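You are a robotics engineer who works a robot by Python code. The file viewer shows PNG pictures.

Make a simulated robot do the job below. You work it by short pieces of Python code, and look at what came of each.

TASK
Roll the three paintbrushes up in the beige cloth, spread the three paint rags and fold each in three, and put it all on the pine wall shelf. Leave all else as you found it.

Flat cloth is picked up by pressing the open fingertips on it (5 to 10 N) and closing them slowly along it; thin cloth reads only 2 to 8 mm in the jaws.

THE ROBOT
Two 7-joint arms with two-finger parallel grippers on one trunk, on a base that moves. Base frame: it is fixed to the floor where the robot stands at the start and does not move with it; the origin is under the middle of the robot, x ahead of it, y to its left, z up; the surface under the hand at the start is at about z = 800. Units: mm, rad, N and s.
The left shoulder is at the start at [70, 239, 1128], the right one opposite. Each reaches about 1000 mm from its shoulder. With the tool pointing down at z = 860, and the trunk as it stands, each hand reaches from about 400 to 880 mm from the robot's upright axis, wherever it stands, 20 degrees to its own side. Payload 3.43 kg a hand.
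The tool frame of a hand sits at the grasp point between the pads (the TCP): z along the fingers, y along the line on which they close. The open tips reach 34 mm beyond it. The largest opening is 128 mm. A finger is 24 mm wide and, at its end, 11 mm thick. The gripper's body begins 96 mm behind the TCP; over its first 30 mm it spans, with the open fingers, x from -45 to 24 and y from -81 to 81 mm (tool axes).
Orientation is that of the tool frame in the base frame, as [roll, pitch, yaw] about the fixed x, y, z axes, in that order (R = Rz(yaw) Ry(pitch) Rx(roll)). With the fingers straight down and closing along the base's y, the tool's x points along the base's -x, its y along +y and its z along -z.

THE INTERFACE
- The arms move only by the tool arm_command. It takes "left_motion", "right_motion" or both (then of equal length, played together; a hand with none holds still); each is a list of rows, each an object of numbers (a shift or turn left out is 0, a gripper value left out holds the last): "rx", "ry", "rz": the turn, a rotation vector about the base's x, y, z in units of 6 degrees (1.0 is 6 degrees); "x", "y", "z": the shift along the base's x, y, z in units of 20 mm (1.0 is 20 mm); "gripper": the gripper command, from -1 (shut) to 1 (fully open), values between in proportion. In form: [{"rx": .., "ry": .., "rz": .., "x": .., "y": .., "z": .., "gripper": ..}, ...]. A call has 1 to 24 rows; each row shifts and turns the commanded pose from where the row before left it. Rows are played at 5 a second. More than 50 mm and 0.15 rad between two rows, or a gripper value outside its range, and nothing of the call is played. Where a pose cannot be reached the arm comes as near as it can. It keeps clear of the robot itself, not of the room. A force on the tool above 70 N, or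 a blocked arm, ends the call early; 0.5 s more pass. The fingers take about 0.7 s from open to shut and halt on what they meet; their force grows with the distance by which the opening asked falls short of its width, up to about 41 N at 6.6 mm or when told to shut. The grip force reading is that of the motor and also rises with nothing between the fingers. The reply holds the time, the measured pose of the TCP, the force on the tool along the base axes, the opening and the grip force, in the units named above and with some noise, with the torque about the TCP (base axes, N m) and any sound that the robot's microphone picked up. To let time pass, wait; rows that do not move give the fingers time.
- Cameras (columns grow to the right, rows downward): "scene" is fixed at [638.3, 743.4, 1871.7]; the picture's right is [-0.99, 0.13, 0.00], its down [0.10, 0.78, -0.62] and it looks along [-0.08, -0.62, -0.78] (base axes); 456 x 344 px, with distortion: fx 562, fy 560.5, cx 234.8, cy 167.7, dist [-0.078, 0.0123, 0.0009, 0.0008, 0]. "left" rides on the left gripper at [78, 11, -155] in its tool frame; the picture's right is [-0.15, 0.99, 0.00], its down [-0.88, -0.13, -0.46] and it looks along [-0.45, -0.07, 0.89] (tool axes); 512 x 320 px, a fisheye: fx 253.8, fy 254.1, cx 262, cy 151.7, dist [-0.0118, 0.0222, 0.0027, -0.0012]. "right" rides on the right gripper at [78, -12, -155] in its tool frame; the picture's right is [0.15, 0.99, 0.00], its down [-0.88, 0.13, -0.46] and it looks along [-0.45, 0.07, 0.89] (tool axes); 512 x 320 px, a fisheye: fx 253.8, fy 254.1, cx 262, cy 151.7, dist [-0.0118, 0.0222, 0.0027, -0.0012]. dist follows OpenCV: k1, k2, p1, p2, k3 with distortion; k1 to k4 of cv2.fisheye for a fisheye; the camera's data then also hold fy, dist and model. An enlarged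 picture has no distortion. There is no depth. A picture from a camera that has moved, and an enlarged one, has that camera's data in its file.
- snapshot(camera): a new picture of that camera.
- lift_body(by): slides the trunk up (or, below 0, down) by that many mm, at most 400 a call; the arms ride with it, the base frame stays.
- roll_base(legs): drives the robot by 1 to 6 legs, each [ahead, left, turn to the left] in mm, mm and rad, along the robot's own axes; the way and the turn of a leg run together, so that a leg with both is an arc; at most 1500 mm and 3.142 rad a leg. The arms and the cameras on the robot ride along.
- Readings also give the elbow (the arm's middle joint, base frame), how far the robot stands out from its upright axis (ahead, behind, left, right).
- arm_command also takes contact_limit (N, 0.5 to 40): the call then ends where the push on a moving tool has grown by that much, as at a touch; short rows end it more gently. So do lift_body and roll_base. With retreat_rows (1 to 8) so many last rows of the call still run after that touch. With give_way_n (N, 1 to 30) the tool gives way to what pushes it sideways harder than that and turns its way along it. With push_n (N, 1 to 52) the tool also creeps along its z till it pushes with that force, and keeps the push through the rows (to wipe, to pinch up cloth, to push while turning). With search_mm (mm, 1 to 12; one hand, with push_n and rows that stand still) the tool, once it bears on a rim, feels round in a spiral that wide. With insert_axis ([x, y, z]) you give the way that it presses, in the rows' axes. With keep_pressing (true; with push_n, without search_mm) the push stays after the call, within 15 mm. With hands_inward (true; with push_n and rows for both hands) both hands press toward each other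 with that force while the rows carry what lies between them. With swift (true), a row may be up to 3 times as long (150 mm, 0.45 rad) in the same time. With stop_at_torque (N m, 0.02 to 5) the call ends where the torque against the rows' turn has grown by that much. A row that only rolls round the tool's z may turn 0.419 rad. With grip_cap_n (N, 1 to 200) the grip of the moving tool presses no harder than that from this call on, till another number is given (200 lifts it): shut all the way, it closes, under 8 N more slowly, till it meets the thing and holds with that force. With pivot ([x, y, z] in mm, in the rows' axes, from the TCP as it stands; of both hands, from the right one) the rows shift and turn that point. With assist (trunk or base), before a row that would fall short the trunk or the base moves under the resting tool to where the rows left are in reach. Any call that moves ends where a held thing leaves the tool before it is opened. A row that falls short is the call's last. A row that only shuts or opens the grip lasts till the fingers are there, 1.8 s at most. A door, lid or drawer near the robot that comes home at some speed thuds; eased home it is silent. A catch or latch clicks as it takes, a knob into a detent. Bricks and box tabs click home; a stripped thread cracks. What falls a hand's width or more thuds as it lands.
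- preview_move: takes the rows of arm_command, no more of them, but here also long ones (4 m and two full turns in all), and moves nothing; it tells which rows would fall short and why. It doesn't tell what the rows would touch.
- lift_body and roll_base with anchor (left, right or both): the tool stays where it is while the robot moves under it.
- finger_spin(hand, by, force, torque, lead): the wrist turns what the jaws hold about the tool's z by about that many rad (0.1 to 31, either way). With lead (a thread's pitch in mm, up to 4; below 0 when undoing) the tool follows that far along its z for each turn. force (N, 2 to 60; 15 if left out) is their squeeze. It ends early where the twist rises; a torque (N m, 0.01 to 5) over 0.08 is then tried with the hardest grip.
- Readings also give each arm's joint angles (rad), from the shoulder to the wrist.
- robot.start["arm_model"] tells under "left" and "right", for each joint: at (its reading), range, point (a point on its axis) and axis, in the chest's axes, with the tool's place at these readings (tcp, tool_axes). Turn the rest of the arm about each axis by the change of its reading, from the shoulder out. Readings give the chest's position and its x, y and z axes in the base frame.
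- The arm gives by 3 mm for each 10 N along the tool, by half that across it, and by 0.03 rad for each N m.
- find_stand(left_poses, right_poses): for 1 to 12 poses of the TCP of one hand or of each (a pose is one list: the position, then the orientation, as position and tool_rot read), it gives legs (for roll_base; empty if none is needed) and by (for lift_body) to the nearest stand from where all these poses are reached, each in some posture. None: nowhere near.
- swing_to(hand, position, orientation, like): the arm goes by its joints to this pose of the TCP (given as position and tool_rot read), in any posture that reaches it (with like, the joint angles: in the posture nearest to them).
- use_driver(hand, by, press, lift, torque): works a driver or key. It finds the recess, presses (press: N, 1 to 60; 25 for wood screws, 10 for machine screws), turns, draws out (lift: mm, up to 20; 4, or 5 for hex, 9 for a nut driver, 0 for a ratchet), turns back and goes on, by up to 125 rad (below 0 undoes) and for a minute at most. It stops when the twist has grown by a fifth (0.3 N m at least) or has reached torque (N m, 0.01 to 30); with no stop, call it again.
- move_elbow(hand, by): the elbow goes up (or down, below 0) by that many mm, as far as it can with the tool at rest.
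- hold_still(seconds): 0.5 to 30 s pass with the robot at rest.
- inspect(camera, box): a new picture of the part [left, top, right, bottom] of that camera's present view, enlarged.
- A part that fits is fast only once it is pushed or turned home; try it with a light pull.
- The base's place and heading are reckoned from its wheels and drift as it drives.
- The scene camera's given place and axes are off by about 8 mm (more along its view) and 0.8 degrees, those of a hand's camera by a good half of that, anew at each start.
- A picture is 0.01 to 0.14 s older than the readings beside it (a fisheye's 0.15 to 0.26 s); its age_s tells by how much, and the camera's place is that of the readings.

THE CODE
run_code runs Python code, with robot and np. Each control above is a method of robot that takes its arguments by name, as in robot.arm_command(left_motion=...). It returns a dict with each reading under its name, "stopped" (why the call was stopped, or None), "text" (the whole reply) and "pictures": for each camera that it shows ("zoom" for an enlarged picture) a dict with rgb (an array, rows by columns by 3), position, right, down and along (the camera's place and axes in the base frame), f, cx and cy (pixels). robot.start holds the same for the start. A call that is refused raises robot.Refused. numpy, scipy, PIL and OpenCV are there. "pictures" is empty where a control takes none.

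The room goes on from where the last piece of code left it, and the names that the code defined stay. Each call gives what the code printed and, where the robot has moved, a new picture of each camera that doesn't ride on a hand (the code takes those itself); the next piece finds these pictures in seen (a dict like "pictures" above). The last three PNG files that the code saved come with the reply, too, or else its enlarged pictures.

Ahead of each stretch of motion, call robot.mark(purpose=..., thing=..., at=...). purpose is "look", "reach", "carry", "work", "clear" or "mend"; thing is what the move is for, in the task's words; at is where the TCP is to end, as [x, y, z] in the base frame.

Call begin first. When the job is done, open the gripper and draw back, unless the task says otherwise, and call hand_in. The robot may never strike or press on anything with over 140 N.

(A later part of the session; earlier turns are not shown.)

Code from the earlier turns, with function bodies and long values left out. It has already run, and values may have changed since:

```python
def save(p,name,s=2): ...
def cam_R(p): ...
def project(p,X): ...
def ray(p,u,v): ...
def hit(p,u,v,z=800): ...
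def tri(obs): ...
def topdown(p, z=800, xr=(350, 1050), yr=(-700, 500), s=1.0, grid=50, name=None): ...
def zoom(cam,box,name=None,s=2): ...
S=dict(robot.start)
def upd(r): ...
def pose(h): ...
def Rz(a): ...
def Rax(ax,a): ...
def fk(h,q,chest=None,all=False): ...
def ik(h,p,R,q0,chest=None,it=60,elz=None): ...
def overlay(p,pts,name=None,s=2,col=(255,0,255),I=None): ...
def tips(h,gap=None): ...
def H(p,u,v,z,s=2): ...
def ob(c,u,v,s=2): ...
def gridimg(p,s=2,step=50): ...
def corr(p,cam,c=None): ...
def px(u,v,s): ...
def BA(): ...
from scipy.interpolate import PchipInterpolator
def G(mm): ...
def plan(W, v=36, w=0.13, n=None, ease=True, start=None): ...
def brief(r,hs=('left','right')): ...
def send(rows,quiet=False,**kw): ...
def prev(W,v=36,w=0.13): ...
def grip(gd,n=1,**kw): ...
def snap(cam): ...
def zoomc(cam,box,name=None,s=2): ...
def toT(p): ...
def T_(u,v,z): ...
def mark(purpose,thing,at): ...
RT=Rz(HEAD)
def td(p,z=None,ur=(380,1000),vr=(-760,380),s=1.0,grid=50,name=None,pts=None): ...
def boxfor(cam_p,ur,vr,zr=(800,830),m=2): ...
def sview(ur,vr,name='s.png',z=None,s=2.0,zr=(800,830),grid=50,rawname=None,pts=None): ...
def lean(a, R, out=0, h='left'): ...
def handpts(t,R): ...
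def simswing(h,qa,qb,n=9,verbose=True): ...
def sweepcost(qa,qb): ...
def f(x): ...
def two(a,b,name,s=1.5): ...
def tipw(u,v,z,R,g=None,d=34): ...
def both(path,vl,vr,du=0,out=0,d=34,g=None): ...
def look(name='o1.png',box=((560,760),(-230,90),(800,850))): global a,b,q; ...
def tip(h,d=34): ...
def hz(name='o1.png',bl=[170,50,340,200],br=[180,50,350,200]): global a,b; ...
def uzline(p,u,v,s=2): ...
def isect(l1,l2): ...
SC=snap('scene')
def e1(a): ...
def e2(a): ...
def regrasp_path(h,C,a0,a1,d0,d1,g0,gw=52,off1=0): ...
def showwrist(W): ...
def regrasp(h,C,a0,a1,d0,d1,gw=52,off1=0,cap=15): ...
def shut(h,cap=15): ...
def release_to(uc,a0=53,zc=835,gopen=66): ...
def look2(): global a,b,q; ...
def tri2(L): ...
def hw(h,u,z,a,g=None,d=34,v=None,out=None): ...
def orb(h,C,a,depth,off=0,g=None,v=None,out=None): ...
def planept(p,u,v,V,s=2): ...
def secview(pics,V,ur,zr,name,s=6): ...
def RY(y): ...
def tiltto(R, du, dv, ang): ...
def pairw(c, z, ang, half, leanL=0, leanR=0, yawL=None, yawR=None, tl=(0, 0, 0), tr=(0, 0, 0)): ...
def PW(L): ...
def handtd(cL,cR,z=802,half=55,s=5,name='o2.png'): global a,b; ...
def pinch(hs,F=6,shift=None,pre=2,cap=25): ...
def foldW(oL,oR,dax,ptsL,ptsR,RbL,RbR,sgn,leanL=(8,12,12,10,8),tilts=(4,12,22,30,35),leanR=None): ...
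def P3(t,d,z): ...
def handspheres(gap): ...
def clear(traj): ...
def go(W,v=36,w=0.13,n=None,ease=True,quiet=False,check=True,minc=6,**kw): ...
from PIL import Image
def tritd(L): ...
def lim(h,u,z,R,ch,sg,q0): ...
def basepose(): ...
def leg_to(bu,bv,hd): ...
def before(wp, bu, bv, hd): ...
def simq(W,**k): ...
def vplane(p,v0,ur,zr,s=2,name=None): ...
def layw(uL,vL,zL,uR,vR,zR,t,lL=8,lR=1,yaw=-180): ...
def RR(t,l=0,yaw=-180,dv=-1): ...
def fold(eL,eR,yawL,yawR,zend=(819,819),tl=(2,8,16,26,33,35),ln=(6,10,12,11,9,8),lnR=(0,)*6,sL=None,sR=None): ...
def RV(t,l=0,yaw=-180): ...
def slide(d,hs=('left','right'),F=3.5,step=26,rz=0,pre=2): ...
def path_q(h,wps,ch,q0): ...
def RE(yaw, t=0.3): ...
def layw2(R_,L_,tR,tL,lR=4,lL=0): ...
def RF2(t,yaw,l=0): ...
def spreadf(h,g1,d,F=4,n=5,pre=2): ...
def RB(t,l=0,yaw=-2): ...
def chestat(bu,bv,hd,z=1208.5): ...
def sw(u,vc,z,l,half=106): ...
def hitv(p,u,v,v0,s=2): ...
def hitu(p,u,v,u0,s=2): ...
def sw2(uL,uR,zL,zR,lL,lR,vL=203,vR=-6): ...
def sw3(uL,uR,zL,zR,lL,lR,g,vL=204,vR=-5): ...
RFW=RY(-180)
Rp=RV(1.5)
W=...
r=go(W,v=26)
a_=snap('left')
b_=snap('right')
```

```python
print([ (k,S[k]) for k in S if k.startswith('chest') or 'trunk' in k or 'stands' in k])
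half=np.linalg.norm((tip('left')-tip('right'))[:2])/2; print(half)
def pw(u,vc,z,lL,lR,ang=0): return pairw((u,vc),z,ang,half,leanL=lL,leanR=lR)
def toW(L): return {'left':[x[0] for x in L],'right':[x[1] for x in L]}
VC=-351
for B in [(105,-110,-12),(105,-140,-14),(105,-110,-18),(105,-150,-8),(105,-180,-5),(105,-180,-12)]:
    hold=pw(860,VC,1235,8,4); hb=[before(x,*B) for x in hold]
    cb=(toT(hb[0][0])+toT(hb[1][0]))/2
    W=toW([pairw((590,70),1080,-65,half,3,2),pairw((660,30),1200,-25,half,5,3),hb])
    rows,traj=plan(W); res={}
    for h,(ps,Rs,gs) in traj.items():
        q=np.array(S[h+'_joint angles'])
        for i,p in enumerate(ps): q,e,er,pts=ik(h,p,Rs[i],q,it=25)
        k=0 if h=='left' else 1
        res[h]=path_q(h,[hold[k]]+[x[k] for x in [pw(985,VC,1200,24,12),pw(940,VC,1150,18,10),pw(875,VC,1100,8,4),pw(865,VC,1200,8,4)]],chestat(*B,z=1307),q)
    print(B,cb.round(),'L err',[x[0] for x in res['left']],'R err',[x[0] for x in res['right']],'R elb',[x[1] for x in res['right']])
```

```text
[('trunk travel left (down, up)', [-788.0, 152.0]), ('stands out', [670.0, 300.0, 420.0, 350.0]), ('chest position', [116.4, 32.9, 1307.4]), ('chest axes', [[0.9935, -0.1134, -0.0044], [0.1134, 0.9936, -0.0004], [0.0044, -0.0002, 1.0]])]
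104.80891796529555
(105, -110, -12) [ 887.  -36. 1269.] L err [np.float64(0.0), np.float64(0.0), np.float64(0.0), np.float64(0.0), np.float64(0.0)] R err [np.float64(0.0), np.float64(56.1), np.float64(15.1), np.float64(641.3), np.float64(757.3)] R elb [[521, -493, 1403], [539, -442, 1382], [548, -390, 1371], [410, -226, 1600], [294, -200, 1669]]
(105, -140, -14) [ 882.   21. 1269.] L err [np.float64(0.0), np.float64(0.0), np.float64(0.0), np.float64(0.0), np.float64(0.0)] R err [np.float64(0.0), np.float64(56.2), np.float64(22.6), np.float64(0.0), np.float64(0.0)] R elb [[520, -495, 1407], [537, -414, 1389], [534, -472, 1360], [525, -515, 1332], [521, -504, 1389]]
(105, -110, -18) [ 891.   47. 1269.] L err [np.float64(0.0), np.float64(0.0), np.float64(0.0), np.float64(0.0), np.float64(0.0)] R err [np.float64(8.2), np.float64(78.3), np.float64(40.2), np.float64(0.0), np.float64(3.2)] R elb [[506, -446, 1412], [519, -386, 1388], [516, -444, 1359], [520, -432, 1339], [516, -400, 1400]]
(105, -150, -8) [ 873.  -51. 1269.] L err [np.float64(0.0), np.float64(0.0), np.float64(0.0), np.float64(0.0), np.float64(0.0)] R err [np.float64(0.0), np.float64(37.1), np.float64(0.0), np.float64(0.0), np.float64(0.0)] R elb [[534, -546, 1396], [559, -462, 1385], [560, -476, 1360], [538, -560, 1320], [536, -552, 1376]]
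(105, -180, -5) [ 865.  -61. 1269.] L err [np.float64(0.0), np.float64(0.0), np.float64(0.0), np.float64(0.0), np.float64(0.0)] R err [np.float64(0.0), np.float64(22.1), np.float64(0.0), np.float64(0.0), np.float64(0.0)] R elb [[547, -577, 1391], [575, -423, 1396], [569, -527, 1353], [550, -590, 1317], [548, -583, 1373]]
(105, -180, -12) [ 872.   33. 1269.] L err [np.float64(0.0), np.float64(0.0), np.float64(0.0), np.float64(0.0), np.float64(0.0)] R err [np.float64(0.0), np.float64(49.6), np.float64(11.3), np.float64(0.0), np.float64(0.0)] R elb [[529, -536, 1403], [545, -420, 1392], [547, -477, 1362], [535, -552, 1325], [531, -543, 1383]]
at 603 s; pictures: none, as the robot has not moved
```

```python
for B in [(105,-110,-12),(105,-130,-8),(105,-150,-8),(105,-130,-5)]:
    hold=pw(880,VC,1235,12,12); hb=[before(x,*B) for x in hold]
    cb=(toT(hb[0][0])+toT(hb[1][0]))/2
    W=toW([pairw((590,70),1080,-65,half,3,2),pairw((670,30),1205,-25,half,6,5),hb])
    rows,traj=plan(W); res={}
    for h,(ps,Rs,gs) in traj.items():
        q=np.array(S[h+'_joint angles'])
        for i,p in enumerate(ps): q,e,er,pts=ik(h,p,Rs[i],q,it=25)
        k=0 if h=='left' else 1
        res[h]=path_q(h,[hold[k]]+[x[k] for x in [pw(990,VC,1200,25,25),pw(945,VC,1150,18,18),pw(875,VC,1100,6,6),pw(865,VC,1200,8,8)]],chestat(*B,z=1307),q)
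    print(B,cb.round(),'L err',[float(x[0]) for x in res['left']],'R err',[float(x[0]) for x in res['right']],'R elb',[x[1] for x in res['right']]); simq(W)
    print(res['left'][1][2],res['right'][1][2],res['left'][3][2],res['right'][3][2])
```

```text
(105, -110, -12) [ 903.  -32. 1268.] L err [0.0, 0.0, 0.0, 0.0, 0.0] R err [0.0, 1.9, 0.0, 0.0, 0.0] R elb [[510, -525, 1393], [543, -419, 1383], [531, -491, 1347], [519, -526, 1320], [512, -532, 1373]]
{'hands': (46, 7), 'shelf': (62, 0), 'table': (295, 0), 'wall': (507, 20)} 20 {'left': {'err': np.float64(0.0), 'elv': (np.float64(284.0), np.float64(442.0)), 'elzmin': np.float64(1281.0), 'q': [1.87, 0.07, -1.61, 0.89, 1.64, -1.64, -0.55]}, 'right': {'err': np.float64(0.0), 'elv': (np.float64(-390.0), np.float64(-234.0)), 'elzmin': np.float64(1233.0), 'q': [1.75, 0.29, -1.33, 0.84, -1.71, 1.71, -1.24]}}
[1.78, -0.06, -1.69, 0.53, 1.48, -1.39, -0.77] [1.72, 0.01, -1.32, 0.21, -1.78, 1.34, -1.59] [1.69, 0.08, -1.65, 0.88, 1.62, -1.54, -0.56] [1.58, 0.27, -1.37, 0.79, -1.74, 1.63, -1.27]
(105, -130, -8) [ 893.  -68. 1268.] L err [0.0, 0.0, 0.0, 0.0, 0.0] R err [0.0, 0.0, 0.0, 0.0, 0.0] R elb [[522, -559, 1387], [549, -497, 1367], [539, -534, 1340], [529, -560, 1316], [523, -564, 1368]]
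{'hands': (44, 8), 'shelf': (62, 0), 'table': (295, 0), 'wall': (473, 20)} 20 {'left': {'err': np.float64(0.0), 'elv': (np.float64(255.0), np.float64(442.0)), 'elzmin': np.float64(1281.0), 'q': [1.87, 0.0, -1.6, 0.83, 1.64, -1.63, -0.61]}, 'right': {'err': np.float64(0.0), 'elv': (np.float64(-396.0), np.float64(-234.0)), 'elzmin': np.float64(1233.0), 'q': [1.74, 0.39, -1.32, 0.98, -1.71, 1.73, -1.14]}}
[1.77, -0.17, -1.67, 0.37, 1.5, -1.37, -0.88] [1.69, 0.22, -1.33, 0.59, -1.82, 1.39, -1.35] [1.68, 0.01, -1.64, 0.82, 1.62, -1.54, -0.62] [1.57, 0.38, -1.36, 0.94, -1.73, 1.64, -1.16]
(105, -150, -8) [ 890.  -48. 1268.] L err [0.0, 0.0, 0.0, 0.0, 0.0] R err [0.0, 0.0, 0.0, 0.0, 0.0] R elb [[526, -570, 1388], [551, -510, 1367], [543, -546, 1340], [533, -571, 1316], [527, -575, 1369]]
{'hands': (45, 8), 'shelf': (62, 0), 'table': (295, 0), 'wall': (493, 19)} 19 {'left': {'err': np.float64(0.0), 'elv': (np.float64(279.0), np.float64(442.0)), 'elzmin': np.float64(1281.0), 'q': [1.87, 0.06, -1.6, 0.9, 1.64, -1.63, -0.59]}, 'right': {'err': np.float64(0.0), 'elv': (np.float64(-393.0), np.float64(-234.0)), 'elzmin': np.float64(1233.0), 'q': [1.74, 0.37, -1.32, 0.99, -1.7, 1.73, -1.1]}}
[1.78, -0.07, -1.67, 0.54, 1.48, -1.38, -0.81] [1.69, 0.2, -1.34, 0.61, -1.83, 1.4, -1.31] [1.68, 0.06, -1.64, 0.89, 1.62, -1.54, -0.6] [1.57, 0.36, -1.37, 0.96, -1.73, 1.65, -1.13]
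(105, -130, -5) [ 885. -109. 1268.] L err [0.0, 9.4, 0.0, 0.0, 0.0] R err [0.0, 0.0, 0.0, 0.0, 0.0] R elb [[528, -571, 1383], [554, -520, 1362], [545, -550, 1336], [535, -573, 1313], [529, -576, 1364]]
{'hands': (43, 8), 'shelf': (62, 0), 'table': (295, 0), 'wall': (434, 20)} 20 {'left': {'err': np.float64(0.0), 'elv': (np.float64(213.0), np.float64(442.0)), 'elzmin': np.float64(1281.0), 'q': [1.87, -0.09, -1.6, 0.72, 1.64, -1.63, -0.67]}, 'right': {'err': np.float64(0.0), 'elv': (np.float64(-405.0), np.float64(-234.0)), 'elzmin': np.float64(1233.0), 'q': [1.74, 0.48, -1.32, 1.05, -1.71, 1.75, -1.1]}}
[1.76, -0.33, -1.67, 0.11, 1.53, -1.36, -1.03] [1.68, 0.34, -1.33, 0.72, -1.84, 1.42, -1.28] [1.68, -0.1, -1.64, 0.7, 1.63, -1.54, -0.69] [1.56, 0.47, -1.36, 1.03, -1.73, 1.65, -1.12]
at 603 s; pictures: none, as the robot has not moved
```

```python
B=(100,-145,-8)
hold=pw(880,VC,1238,12,12); hb=[before(x,*B) for x in hold]
W=toW([pairw((590,70),1080,-65,half,3,2),pairw((665,30),1212,-25,half,6,5),hb])
rows,traj=plan(W); res={}
for h,(ps,Rs,gs) in traj.items():
    q=np.array(S[h+'_joint angles'])
    for i,p in enumerate(ps): q,e,er,pts=ik(h,p,Rs[i],q,it=25)
    k=0 if h=='left' else 1
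    res[h]=path_q(h,[hold[k]]+[x[k] for x in [pw(990,VC,1200,25,25),pw(945,VC,1150,18,18)]],chestat(*B,z=1307),q)
print(res)
D=[np.linalg.norm((a+Ra.apply([0,0,34]))-(b+Rb.apply([0,0,34]))) for a,b,Ra,Rb in zip(traj['left'][0],traj['right'][0],traj['left'][1],traj['right'][1])]
print(np.round(D)); print([toT(a+Ra.apply([0,0,34])).round().tolist() for a,Ra in zip(traj['left'][0],traj['left'][1])][8:])
assert max(x[0] for h in res for x in res[h])<3 and max(D)<214
mark('carry','orange rag',hold[0][0])
r=go(W,v=32)
if not r['stopped']:
    r=upd(robot.roll_base(legs=[leg_to(*B)])); brief(r); print(toT(basepose()[0]),np.degrees(basepose()[1])+6.45)
a_=snap('left'); b_=snap('right')
Image.fromarray(np.hstack([a_['raw']['rgb'],b_['raw']['rgb']])).resize((1536,480),Image.LANCZOS).save('h.png')
```

```text
{'left': [(np.float64(0.0), [606, 3, 1433], [1.87, 0.02, -1.61, 0.81, 1.64, -1.63, -0.64]), (np.float64(0.0), [600, -58, 1392], [1.78, -0.12, -1.67, 0.43, 1.49, -1.37, -0.87]), (np.float64(0.0), [615, -17, 1378], [1.74, -0.02, -1.67, 0.68, 1.52, -1.43, -0.72])], 'right': [(np.float64(0.0), [523, -560, 1390], [1.75, 0.34, -1.32, 0.91, -1.72, 1.73, -1.16]), (np.float64(0.0), [549, -495, 1369], [1.69, 0.18, -1.33, 0.54, -1.83, 1.39, -1.36]), (np.float64(0.0), [540, -535, 1341], [1.63, 0.28, -1.34, 0.77, -1.81, 1.48, -1.24])]}
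[210. 209. 208. 208. 209. 210. 208. 206. 205. 205. 208. 213. 217. 220. 222. 223. 222. 220. 216. 212. 210.]
[[697.0, 122.0, 1177.0], [702.0, 124.0, 1197.0], [707.0, 125.0, 1210.0], [715.0, 125.0, 1216.0], [726.0, 123.0, 1220.0], [740.0, 118.0, 1225.0], [757.0, 112.0, 1228.0], [777.0, 103.0, 1231.0], [800.0, 94.0, 1234.0], [825.0, 82.0, 1236.0], [851.0, 70.0, 1237.0], [875.0, 58.0, 1238.0], [888.0, 52.0, 1238.0]]
Traceback (most recent call last):
  File "code194", line 13, in <module>
    assert max(x[0] for h in res for x in res[h])<3 and max(D)<214
           ^^^^^^^^^^^^^^^^^^^^^^^^^^^^^^^^^^^^^^^^^^^^^^^^^^^^^^^
AssertionError
at 603 s; pictures: none, as the robot has not moved
```

```python
def tipof(wp): return toT(wp[0]+wp[1].apply([0,0,34]))
tl0,tr0=tip('left'),tip('right'); c0=(tl0+tr0)/2
tl1,tr1=tipof(hb[0]),tipof(hb[1]); c1=(tl1+tr1)/2
d1=tl1-tr1; a1=np.degrees(np.arctan2(-d1[0],d1[1])); print(c0,c1,a1)
keys=np.array([[*c0,-90,0],[595,70,1085,-62,2],[680,25,1208,-25,6],[*c1,a1,12]])
tt=np.array([0,1,2.1,3.5]); ts=np.linspace(0,3.5,12)[1:-1]
K=PchipInterpolator(tt,keys)(ts)
L=[pairw(k[:2],k[2],k[3],half-1.0,k[4],k[4]) for k in K]+[hb]
W=toW(L); rows,traj=plan(W,v=32)
D=[np.linalg.norm((a+Ra.apply([0,0,34]))-(b+Rb.apply([0,0,34]))) for a,b,Ra,Rb in zip(traj['left'][0],traj['right'][0],traj['left'][1],traj['right'][1])]
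print(np.round(D)); print([toT(a+Ra.apply([0,0,34])).round().tolist() for a,Ra in zip(traj['left'][0],traj['left'][1])][8:])
assert max(D)<212.5
mark('carry','orange rag',hold[0][0])
r=go(W,v=32)
if not r['stopped']:
    r=upd(robot.roll_base(legs=[leg_to(*B)])); brief(r); print(toT(basepose()[0]),np.degrees(basepose()[1])+6.45)
a_=snap('left'); b_=snap('right')
Image.fromarray(np.hstack([a_['raw']['rgb'],b_['raw']['rgb']])).resize((1536,480),Image.LANCZOS).save('h.png')
```

```text
[574.63  79.25 967.5 ] [ 902.46  -51.66 1238.  ] 7.803689576482419
[210. 209. 208. 208. 208. 208. 208. 207. 207. 208. 208. 208. 208. 208. 208. 208. 208. 208. 207. 208. 208. 209. 210.]
[[697.0, 127.0, 1150.0], [702.0, 127.0, 1169.0], [709.0, 125.0, 1187.0], [717.0, 122.0, 1200.0], [727.0, 118.0, 1209.0], [739.0, 113.0, 1216.0], [752.0, 107.0, 1221.0], [768.0, 100.0, 1225.0], [784.0, 93.0, 1229.0], [802.0, 86.0, 1232.0], [821.0, 78.0, 1235.0], [840.0, 70.0, 1236.0], [861.0, 62.0, 1237.0], [879.0, 56.0, 1238.0], [888.0, 52.0, 1238.0]]
clearance {'hands': (48, 18), 'shelf': (62, 0), 'table': (295, 0), 'wall': (489, 22)}
t 609.0 stopped: None
  left uvz [ 881.2   52.3 1271.6] zaxisT [ 0.2   0.03 -0.98] F [-1.0, -1.0, 0.3] gap 3.1 24.2 q [1.88, 0.06, -1.61, 0.9, 1.65, -1.63, -0.6] elb [ 586.  276. 1439.]
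  right uvz [ 909.3 -155.1 1272.1] zaxisT [ 0.2   0.03 -0.98] F [0.3, 2.7, 0.8] gap 3.9 25.0 q [1.8, 0.38, -1.43, 0.98, -1.62, 1.69, -1.1] elb [ 575. -321. 1405.]
   left joints allow a turn about the tool's z of: [2.269, -3.665] | right joints allow a turn about the tool's z of: [4.014, -1.745]
t 611.5 stopped: None
  left uvz [ 874.3 -242.6 1271.6] zaxisT [ 0.2   0.   -0.98] F [-1.0, -0.8, 0.3] gap 3.1 24.4 q [1.88, 0.05, -1.61, 0.89, 1.65, -1.63, -0.6] elb [ 610.   16. 1439.]
  right uvz [ 874.5 -451.9 1271.8] zaxisT [ 0.2  -0.   -0.98] F [0.3, 2.9, 0.9] gap 3.9 24.8 q [1.8, 0.37, -1.43, 0.98, -1.62, 1.69, -1.1] elb [ 521. -574. 1405.]
[ 101.23 -147.66    0.  ] -7.587465980705169
at 612 s; pictures: scene, h.png
```

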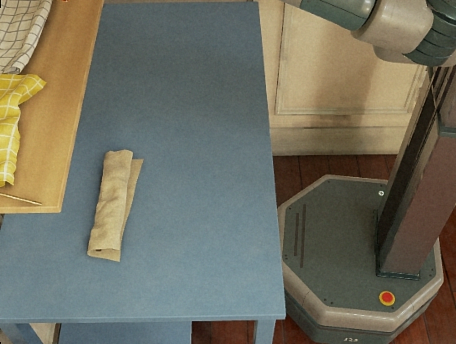

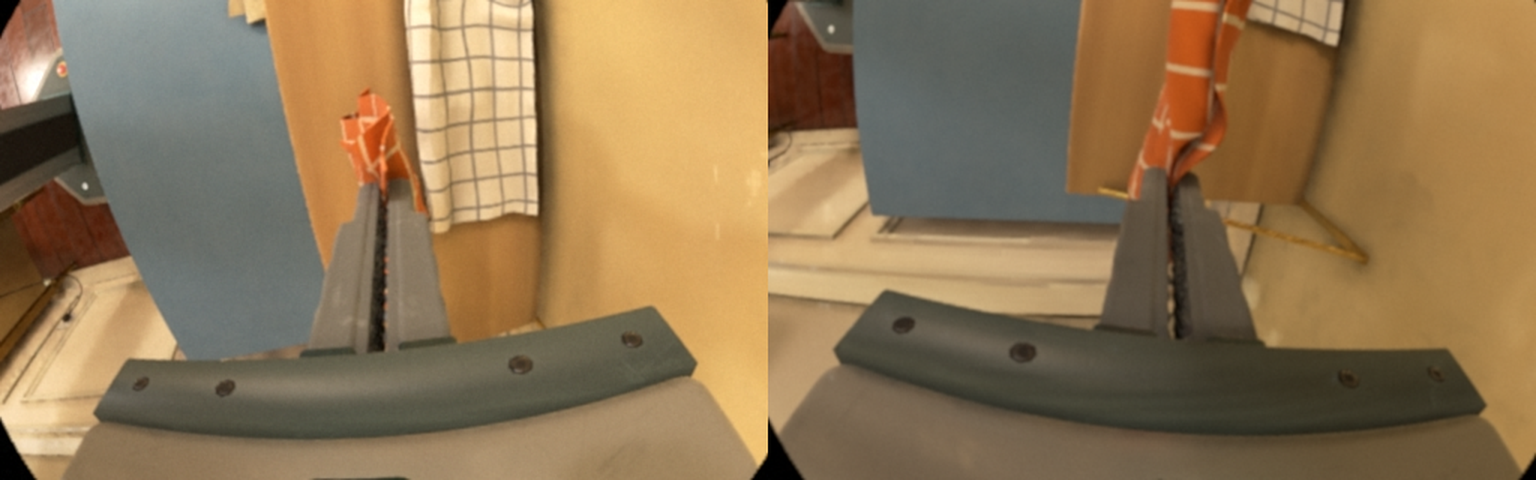

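```python
i1=td(a_,1090,(790,1090),(-540,-100),2.0,20); i2=td(b_,1090,(790,1090),(-560,-260),2.0,20)
Image.fromarray(np.hstack([np.array(i1),np.array(i2)])).save('t.png')
zoomc('right',[200,0,380,140],'zr.png'); zoomc('left',[200,30,330,170],'zl.png')
```

```text
at 612 s; pictures: t.png, zr.png, zl.png
```

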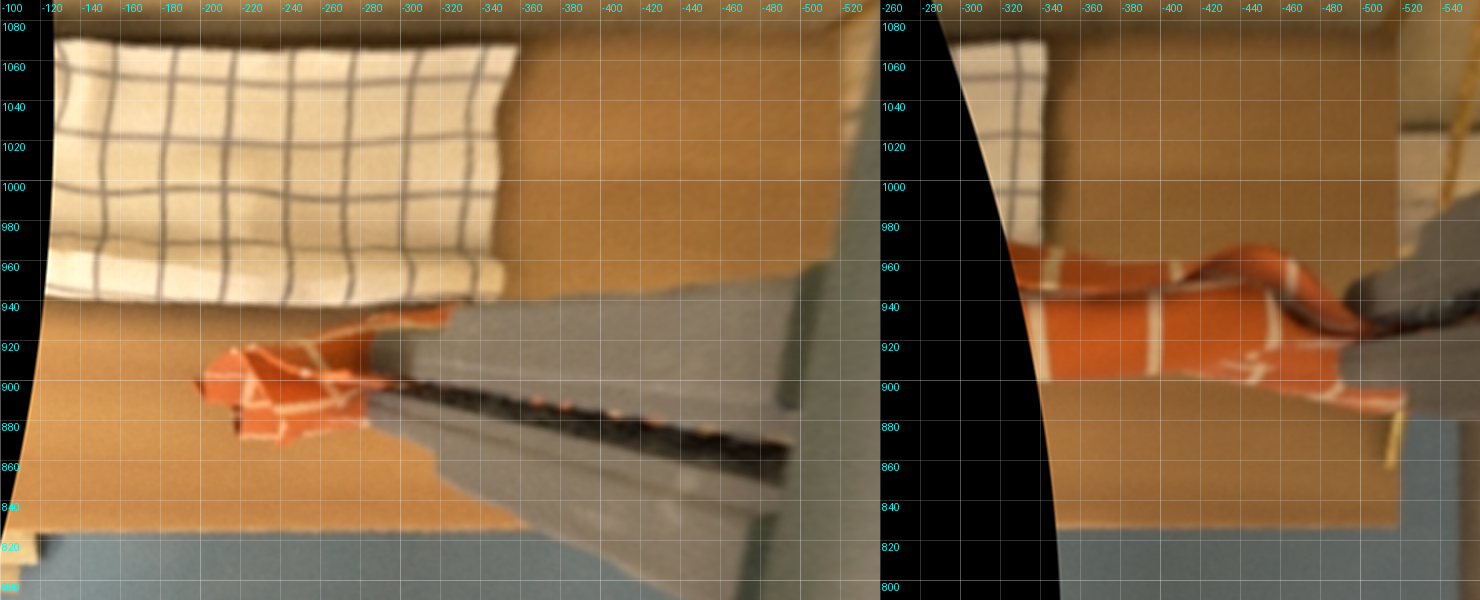

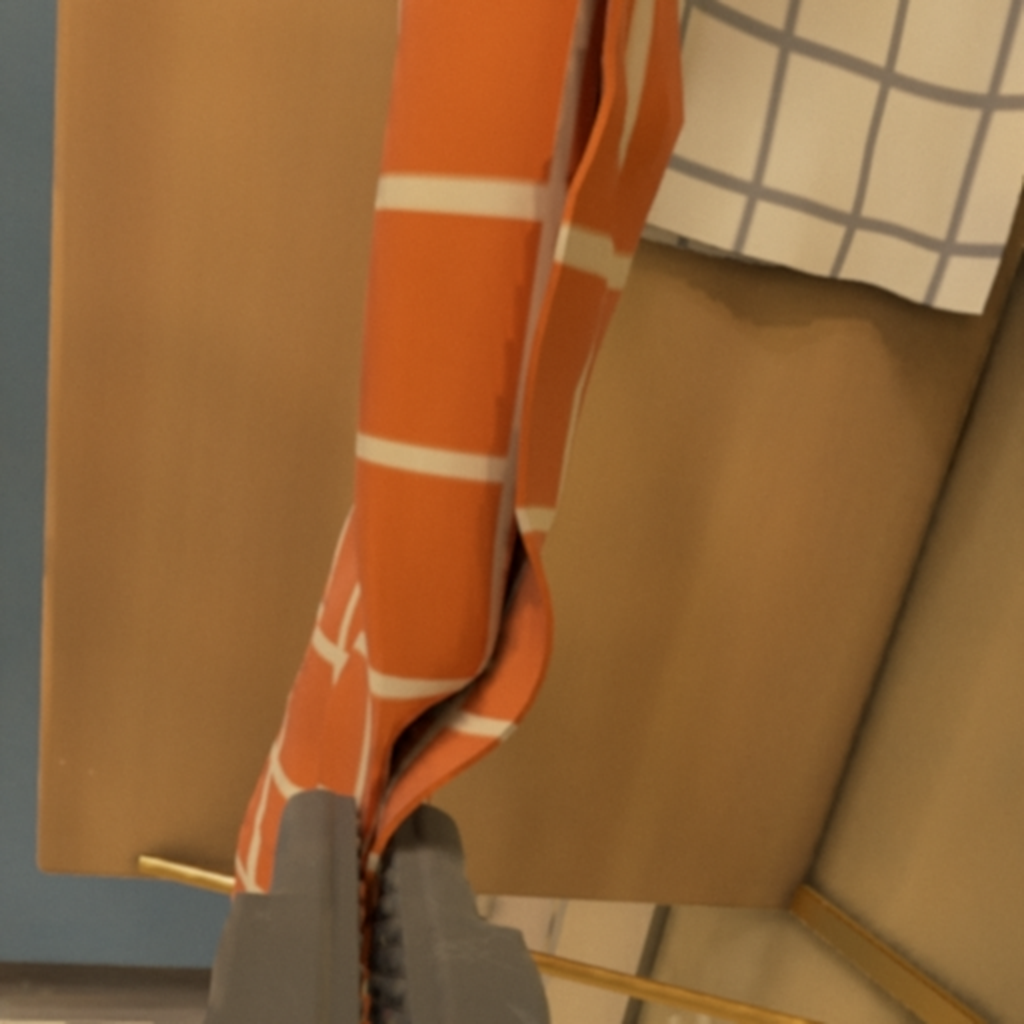

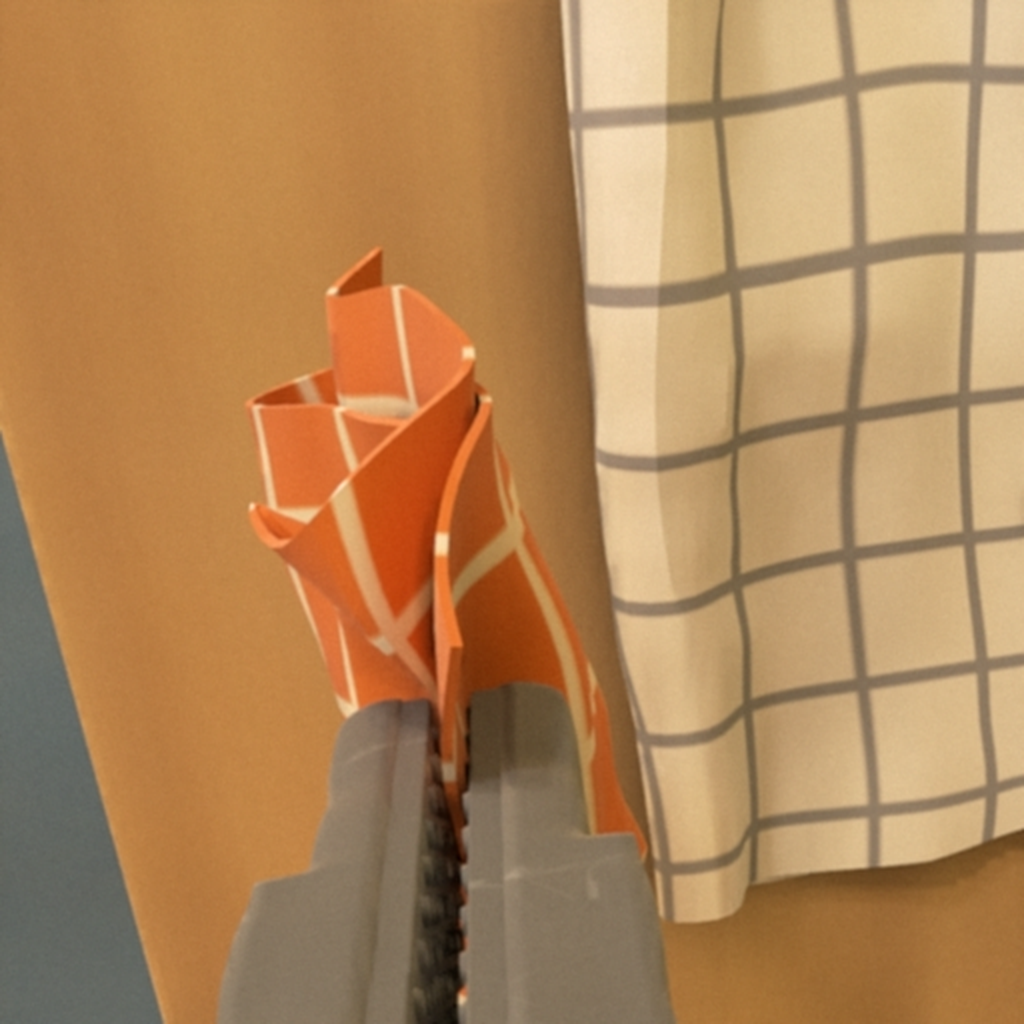

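```python
VC=-349
Ls=[pw(945,VC,1236,20,20),pw(988,VC,1218,26,26),pw(984,VC,1190,24,24),pw(958,VC,1158,19,19),pw(922,VC,1124,11,11),pw(888,VC,1100,4,4)]
W=toW(Ls); simq(W,v=24); prev(W)
for l in (0,2,4):
    for u in (885,870,860):
        x=pw(u,VC,1093,l,l); 
        print(l,u,[round(float(path_q(h,[Ls[-1][k],x[k]],None,S[h+'_joint angles'])[-1][0]),1) for k,h in enumerate(('left','right'))],[path_q(h,[Ls[-1][k],x[k]],None,S[h+'_joint angles'])[-1][2][3] for k,h in enumerate(('left','right'))])
```

```text
{'hands': (50, 1), 'shelf': (132, 13), 'table': (423, 13), 'wall': (198, 3)} 13 {'left': {'err': np.float64(0.0), 'elv': (np.float64(-41.0), np.float64(9.0)), 'elzmin': np.float64(1353.0), 'q': [1.68, -0.0, -1.64, 0.73, 1.64, -1.56, -0.71]}, 'right': {'err': np.float64(0.0), 'elv': (np.float64(-569.0), np.float64(-517.0)), 'elzmin': np.float64(1332.0), 'q': [1.62, 0.3, -1.47, 0.81, -1.64, 1.62, -1.2]}}
every row is in reach
0 885 [0.0, 0.0] [0.58, 0.67]
0 870 [0.0, 0.0] [0.73, 0.81]
0 860 [0.0, 0.0] [0.81, 0.89]
2 885 [0.0, 0.0] [0.68, 0.76]
2 870 [0.0, 0.0] [0.8, 0.89]
2 860 [0.0, 0.0] [0.87, 0.96]
4 885 [0.0, 0.0] [0.76, 0.84]
4 870 [0.0, 0.0] [0.87, 0.95]
4 860 [0.0, 0.0] [0.94, 1.02]
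at 612 s; pictures: scene
```

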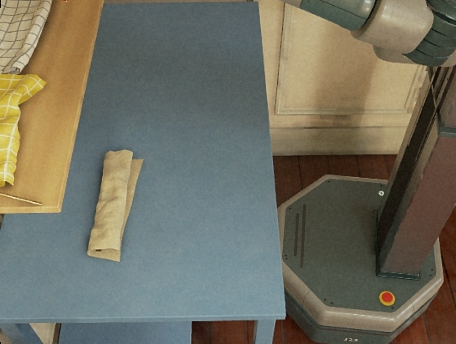

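```python
Ls=[pw(945,VC,1236,20,20),pw(988,VC,1218,26,26),pw(985,VC,1190,24,24),pw(958,VC,1157,18,18),pw(922,VC,1124,9,9),pw(886,VC,1103,1,1)]
mark('carry','orange rag',Ls[-1][0][0])
r=go(toW(Ls),v=20,w=0.09)
a_=snap('left'); b_=snap('right')
i1=td(a_,1098,(800,1040),(-340,-160),3.5,20); i2=td(b_,1098,(800,1040),(-530,-330),3.5,20)
Image.fromarray(np.hstack([np.array(i1),np.array(i2)])).save('t.png')
Image.fromarray(np.hstack([a_['raw']['rgb'],b_['raw']['rgb']])).resize((1536,480),Image.LANCZOS).save('h.png')
```

```text
clearance {'hands': (50, 1), 'shelf': (138, 15), 'table': (429, 15), 'wall': (198, 4)}
t 615.4 stopped: None
  left uvz [ 885.5 -245.1 1137.1] zaxisT [ 0.02  0.   -1.  ] F [0.3, -0.4, 1.1] gap 3.1 24.2 q [1.67, -0.02, -1.58, 0.66, 1.62, -1.63, -0.75] elb [ 621.  -20. 1351.]
  right uvz [ 885.3 -454.3 1137. ] zaxisT [ 0.02 -0.   -1.  ] F [0.8, 2.3, 1.3] gap 3.9 25.3 q [1.64, 0.27, -1.48, 0.75, -1.62, 1.67, -1.22] elb [ 548. -536. 1338.]
   left joints allow a turn about the tool's z of: [2.094, -3.665] | right joints allow a turn about the tool's z of: [4.189, -1.745]
at 615 s; pictures: scene, t.png, h.png
```

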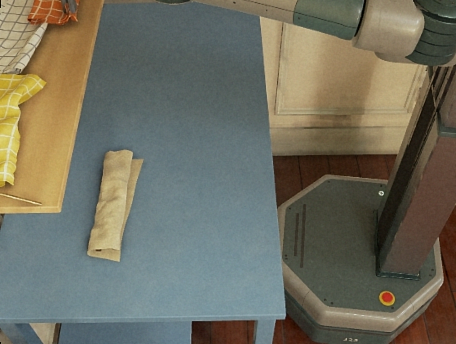

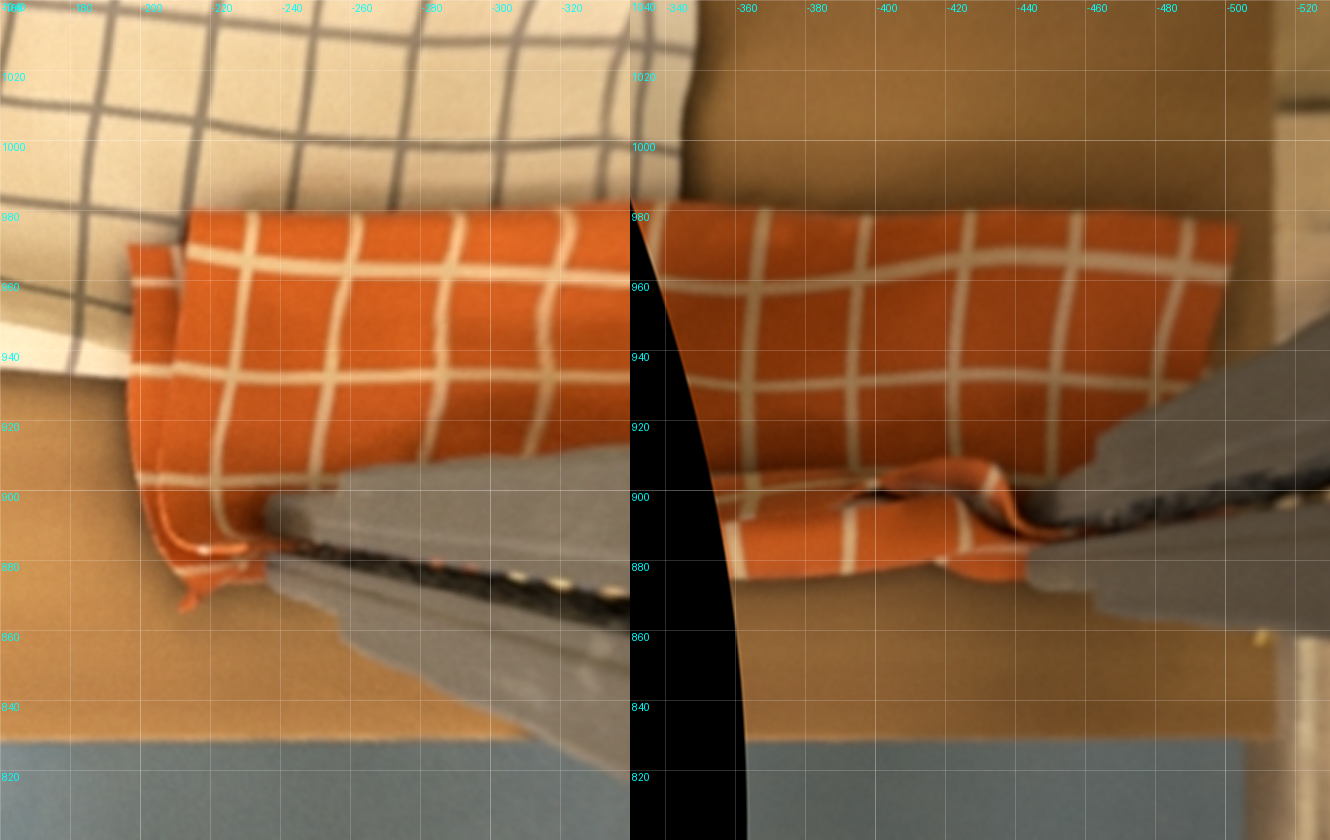

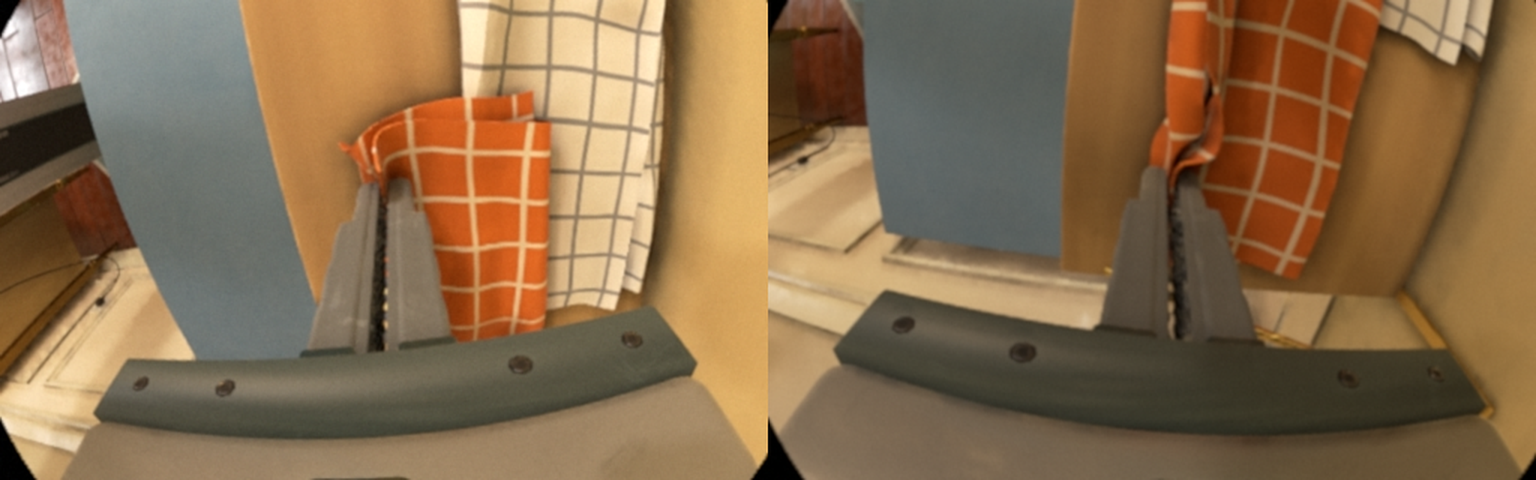

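```python
x=pw(886,VC,1096,0,0)
r=go(toW([x]),v=12,quiet=True)
mark('clear','orange rag',T_(864,VC+half,1127))
n=6; g1=48
gs=np.linspace(0,g1,n+1)[1:]
d=RT.apply([-(g1-3)/2,0,0])
rows=[dict(gripper=G(0))]*3+[dict(zip('xyz',map(float,d/n/20)),gripper=G(max(g,13))) for g in gs]+[dict(gripper=G(g1))]
r=send({'left':rows,'right':[dict(x) for x in rows]},push_n=3.5,grip_cap_n=200)
print(tip('left'),tip('right'))
def look(z=1096,bl=((800,1040),(-340,-160)),br=((800,1040),(-530,-330))):
    global a_,b_
    a_=snap('left'); b_=snap('right')
    i1=td(a_,z,*bl,3.5,20); i2=td(b_,z,*br,3.5,20)
    Image.fromarray(np.hstack([np.array(i1),np.array(i2)])).save('t.png')
    Image.fromarray(np.hstack([a_['raw']['rgb'],b_['raw']['rgb']])).resize((1536,480),Image.LANCZOS).save('h.png')
look()
```

```text
t 619.2 stopped: None
  left uvz [ 863.5 -244.  1127.8] zaxisT [-0. -0. -1.] F [1.0, 0.6, 1.4] gap 47.6 0.0 q [1.66, 0.04, -1.56, 0.83, 1.62, -1.63, -0.64] elb [ 627.    7. 1345.]
  right uvz [ 863.2 -454.  1127.2] zaxisT [-0. -0. -1.] F [1.3, 0.8, 2.1] gap 48.4 0.4 q [1.62, 0.34, -1.48, 0.9, -1.61, 1.68, -1.15] elb [ 538. -560. 1331.]
   left joints allow a turn about the tool's z of: [2.269, -3.665] | right joints allow a turn about the tool's z of: [4.189, -1.745]
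[ 863.47 -244.11 1093.8 ] [ 863.11 -454.15 1093.2 ]
at 619 s; pictures: scene, t.png, h.png
```

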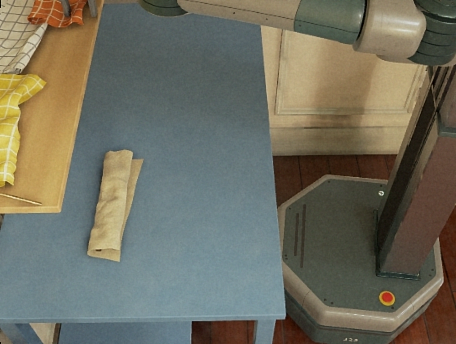

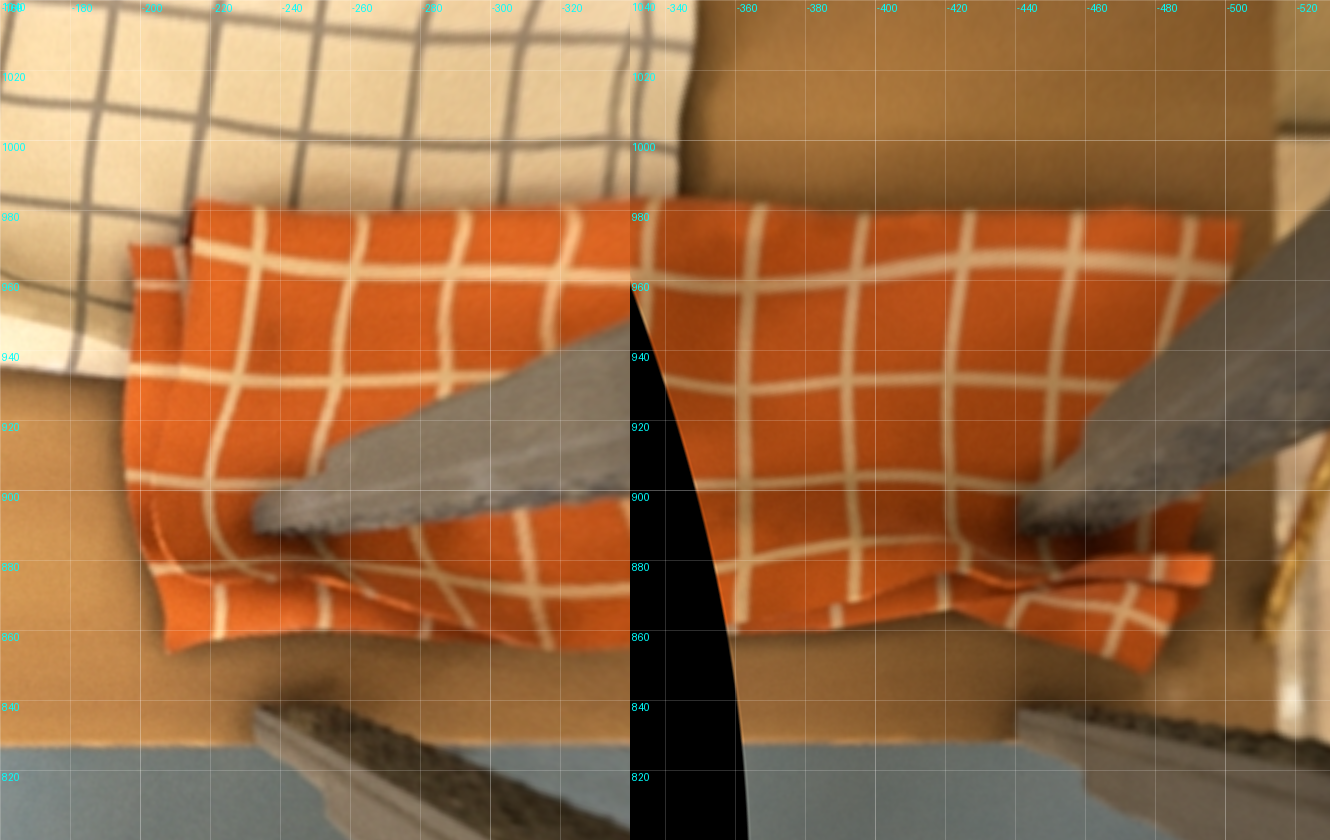

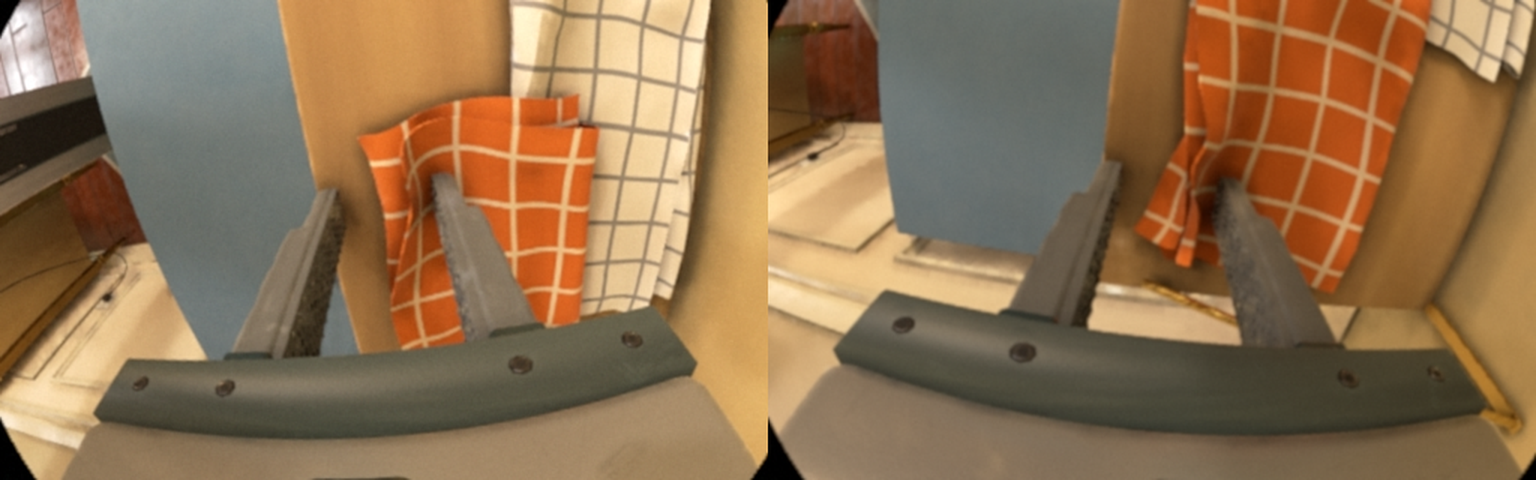

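```python
zl=zoomc('left',[205,55,335,235],'zl.png'); zr=zoomc('right',[215,0,355,190],'zr.png')
zs=zoomc('scene',[20,0,110,50],'zs.png')
```

```text
at 619 s; pictures: zl.png, zr.png, zs.png
```

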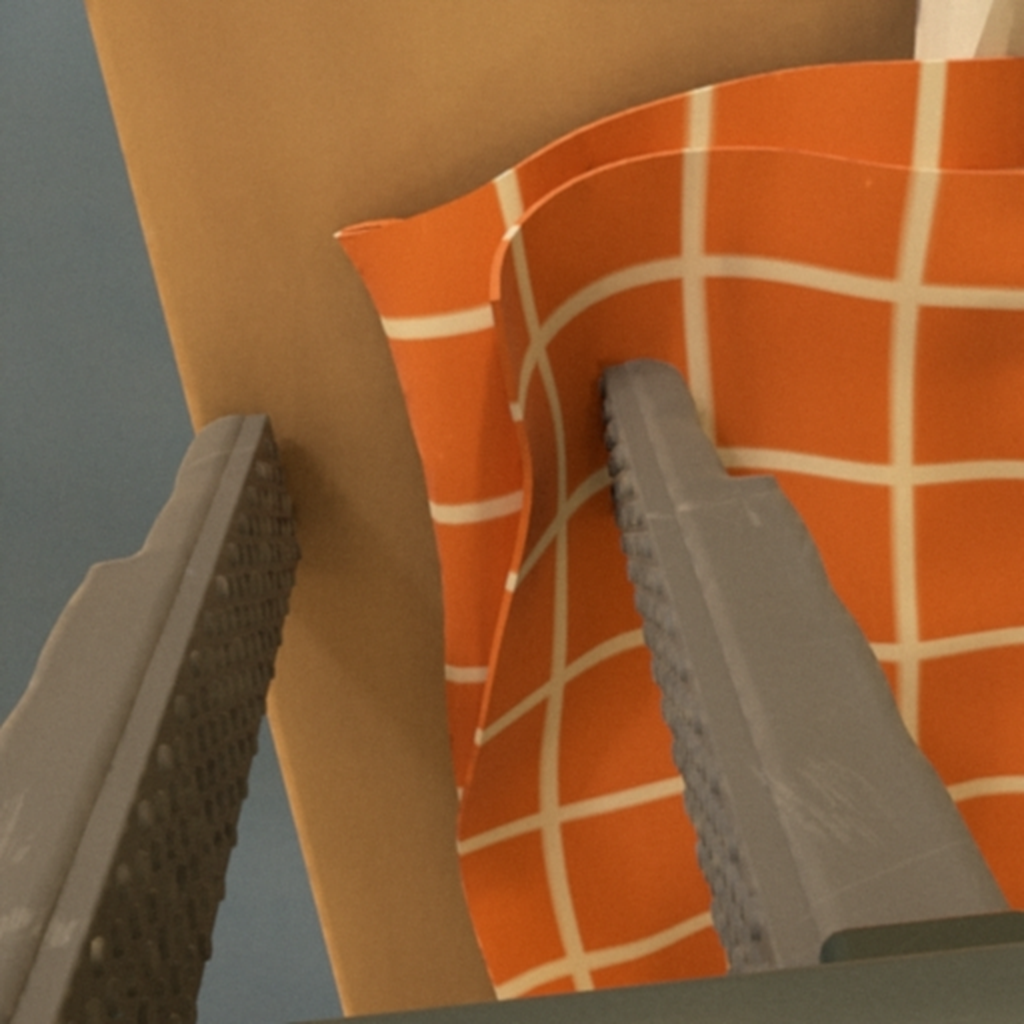

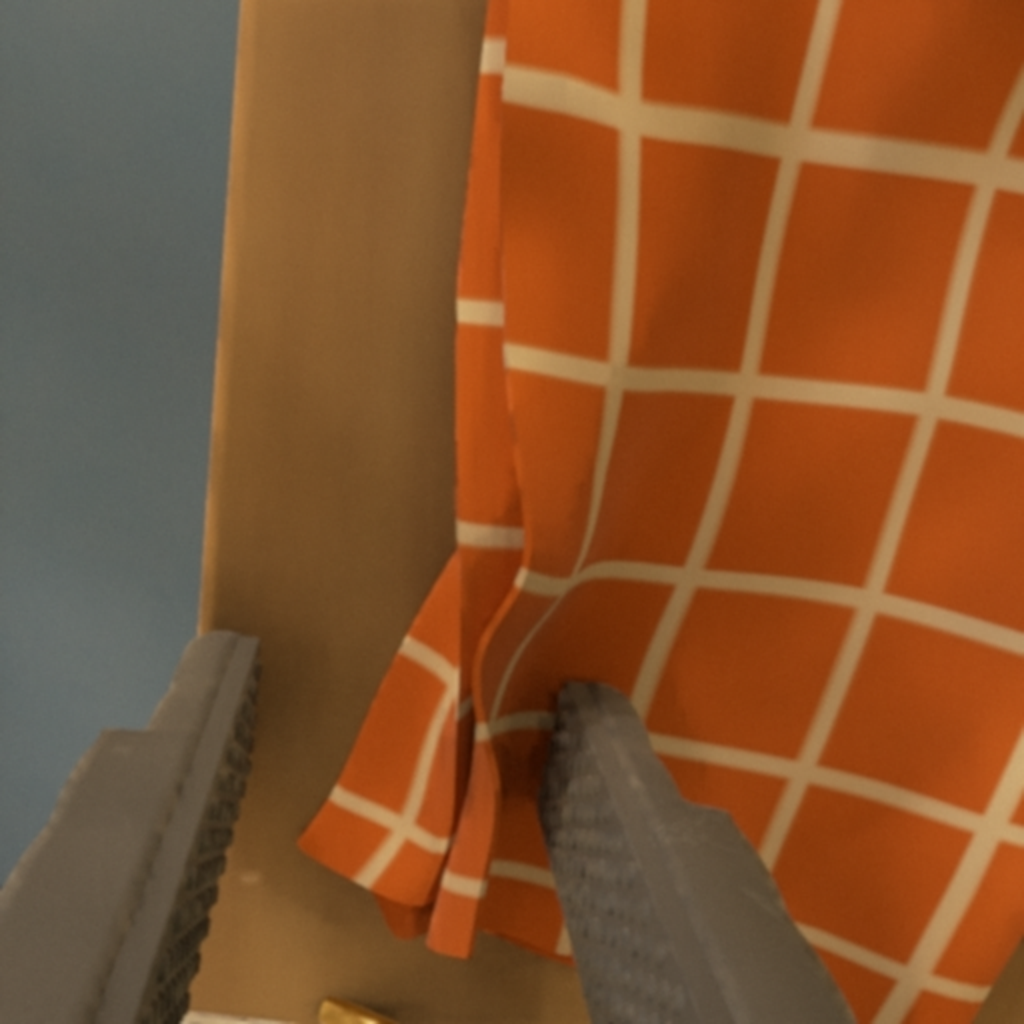

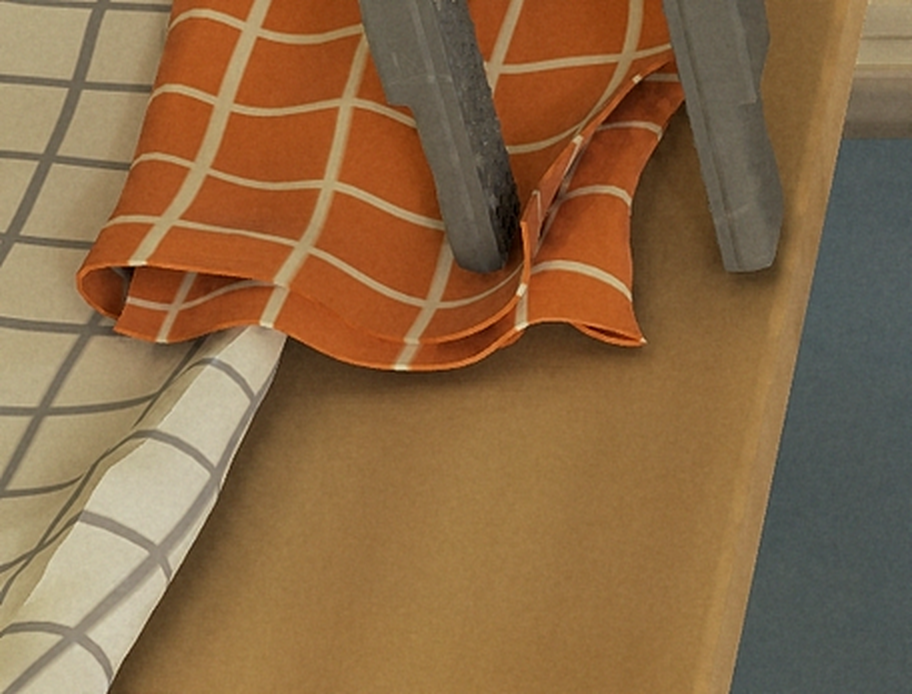

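```python
mark('work','orange rag',T_(880,-243,1130))
R3=lean(3,RY(-90))
W={'left':[tipw(868,-244,1112,lean(1.5,RY(-90)),44),tipw(880,-243,1120,R3,24)],
   'right':[tipw(867,-456,1112,lean(1.5,RY(-90)),44),tipw(877,-460,1120,R3,24)]}
r=go(W,v=14,quiet=True)
print(tip('left'),tip('right'))
look(); zs=zoomc('scene',[20,0,110,50],'zs.png')
```

```text
[ 879.96 -242.82 1119.54] [ 876.72 -460.57 1119.84]
at 621 s; pictures: scene, t.png, h.png, zs.png
```

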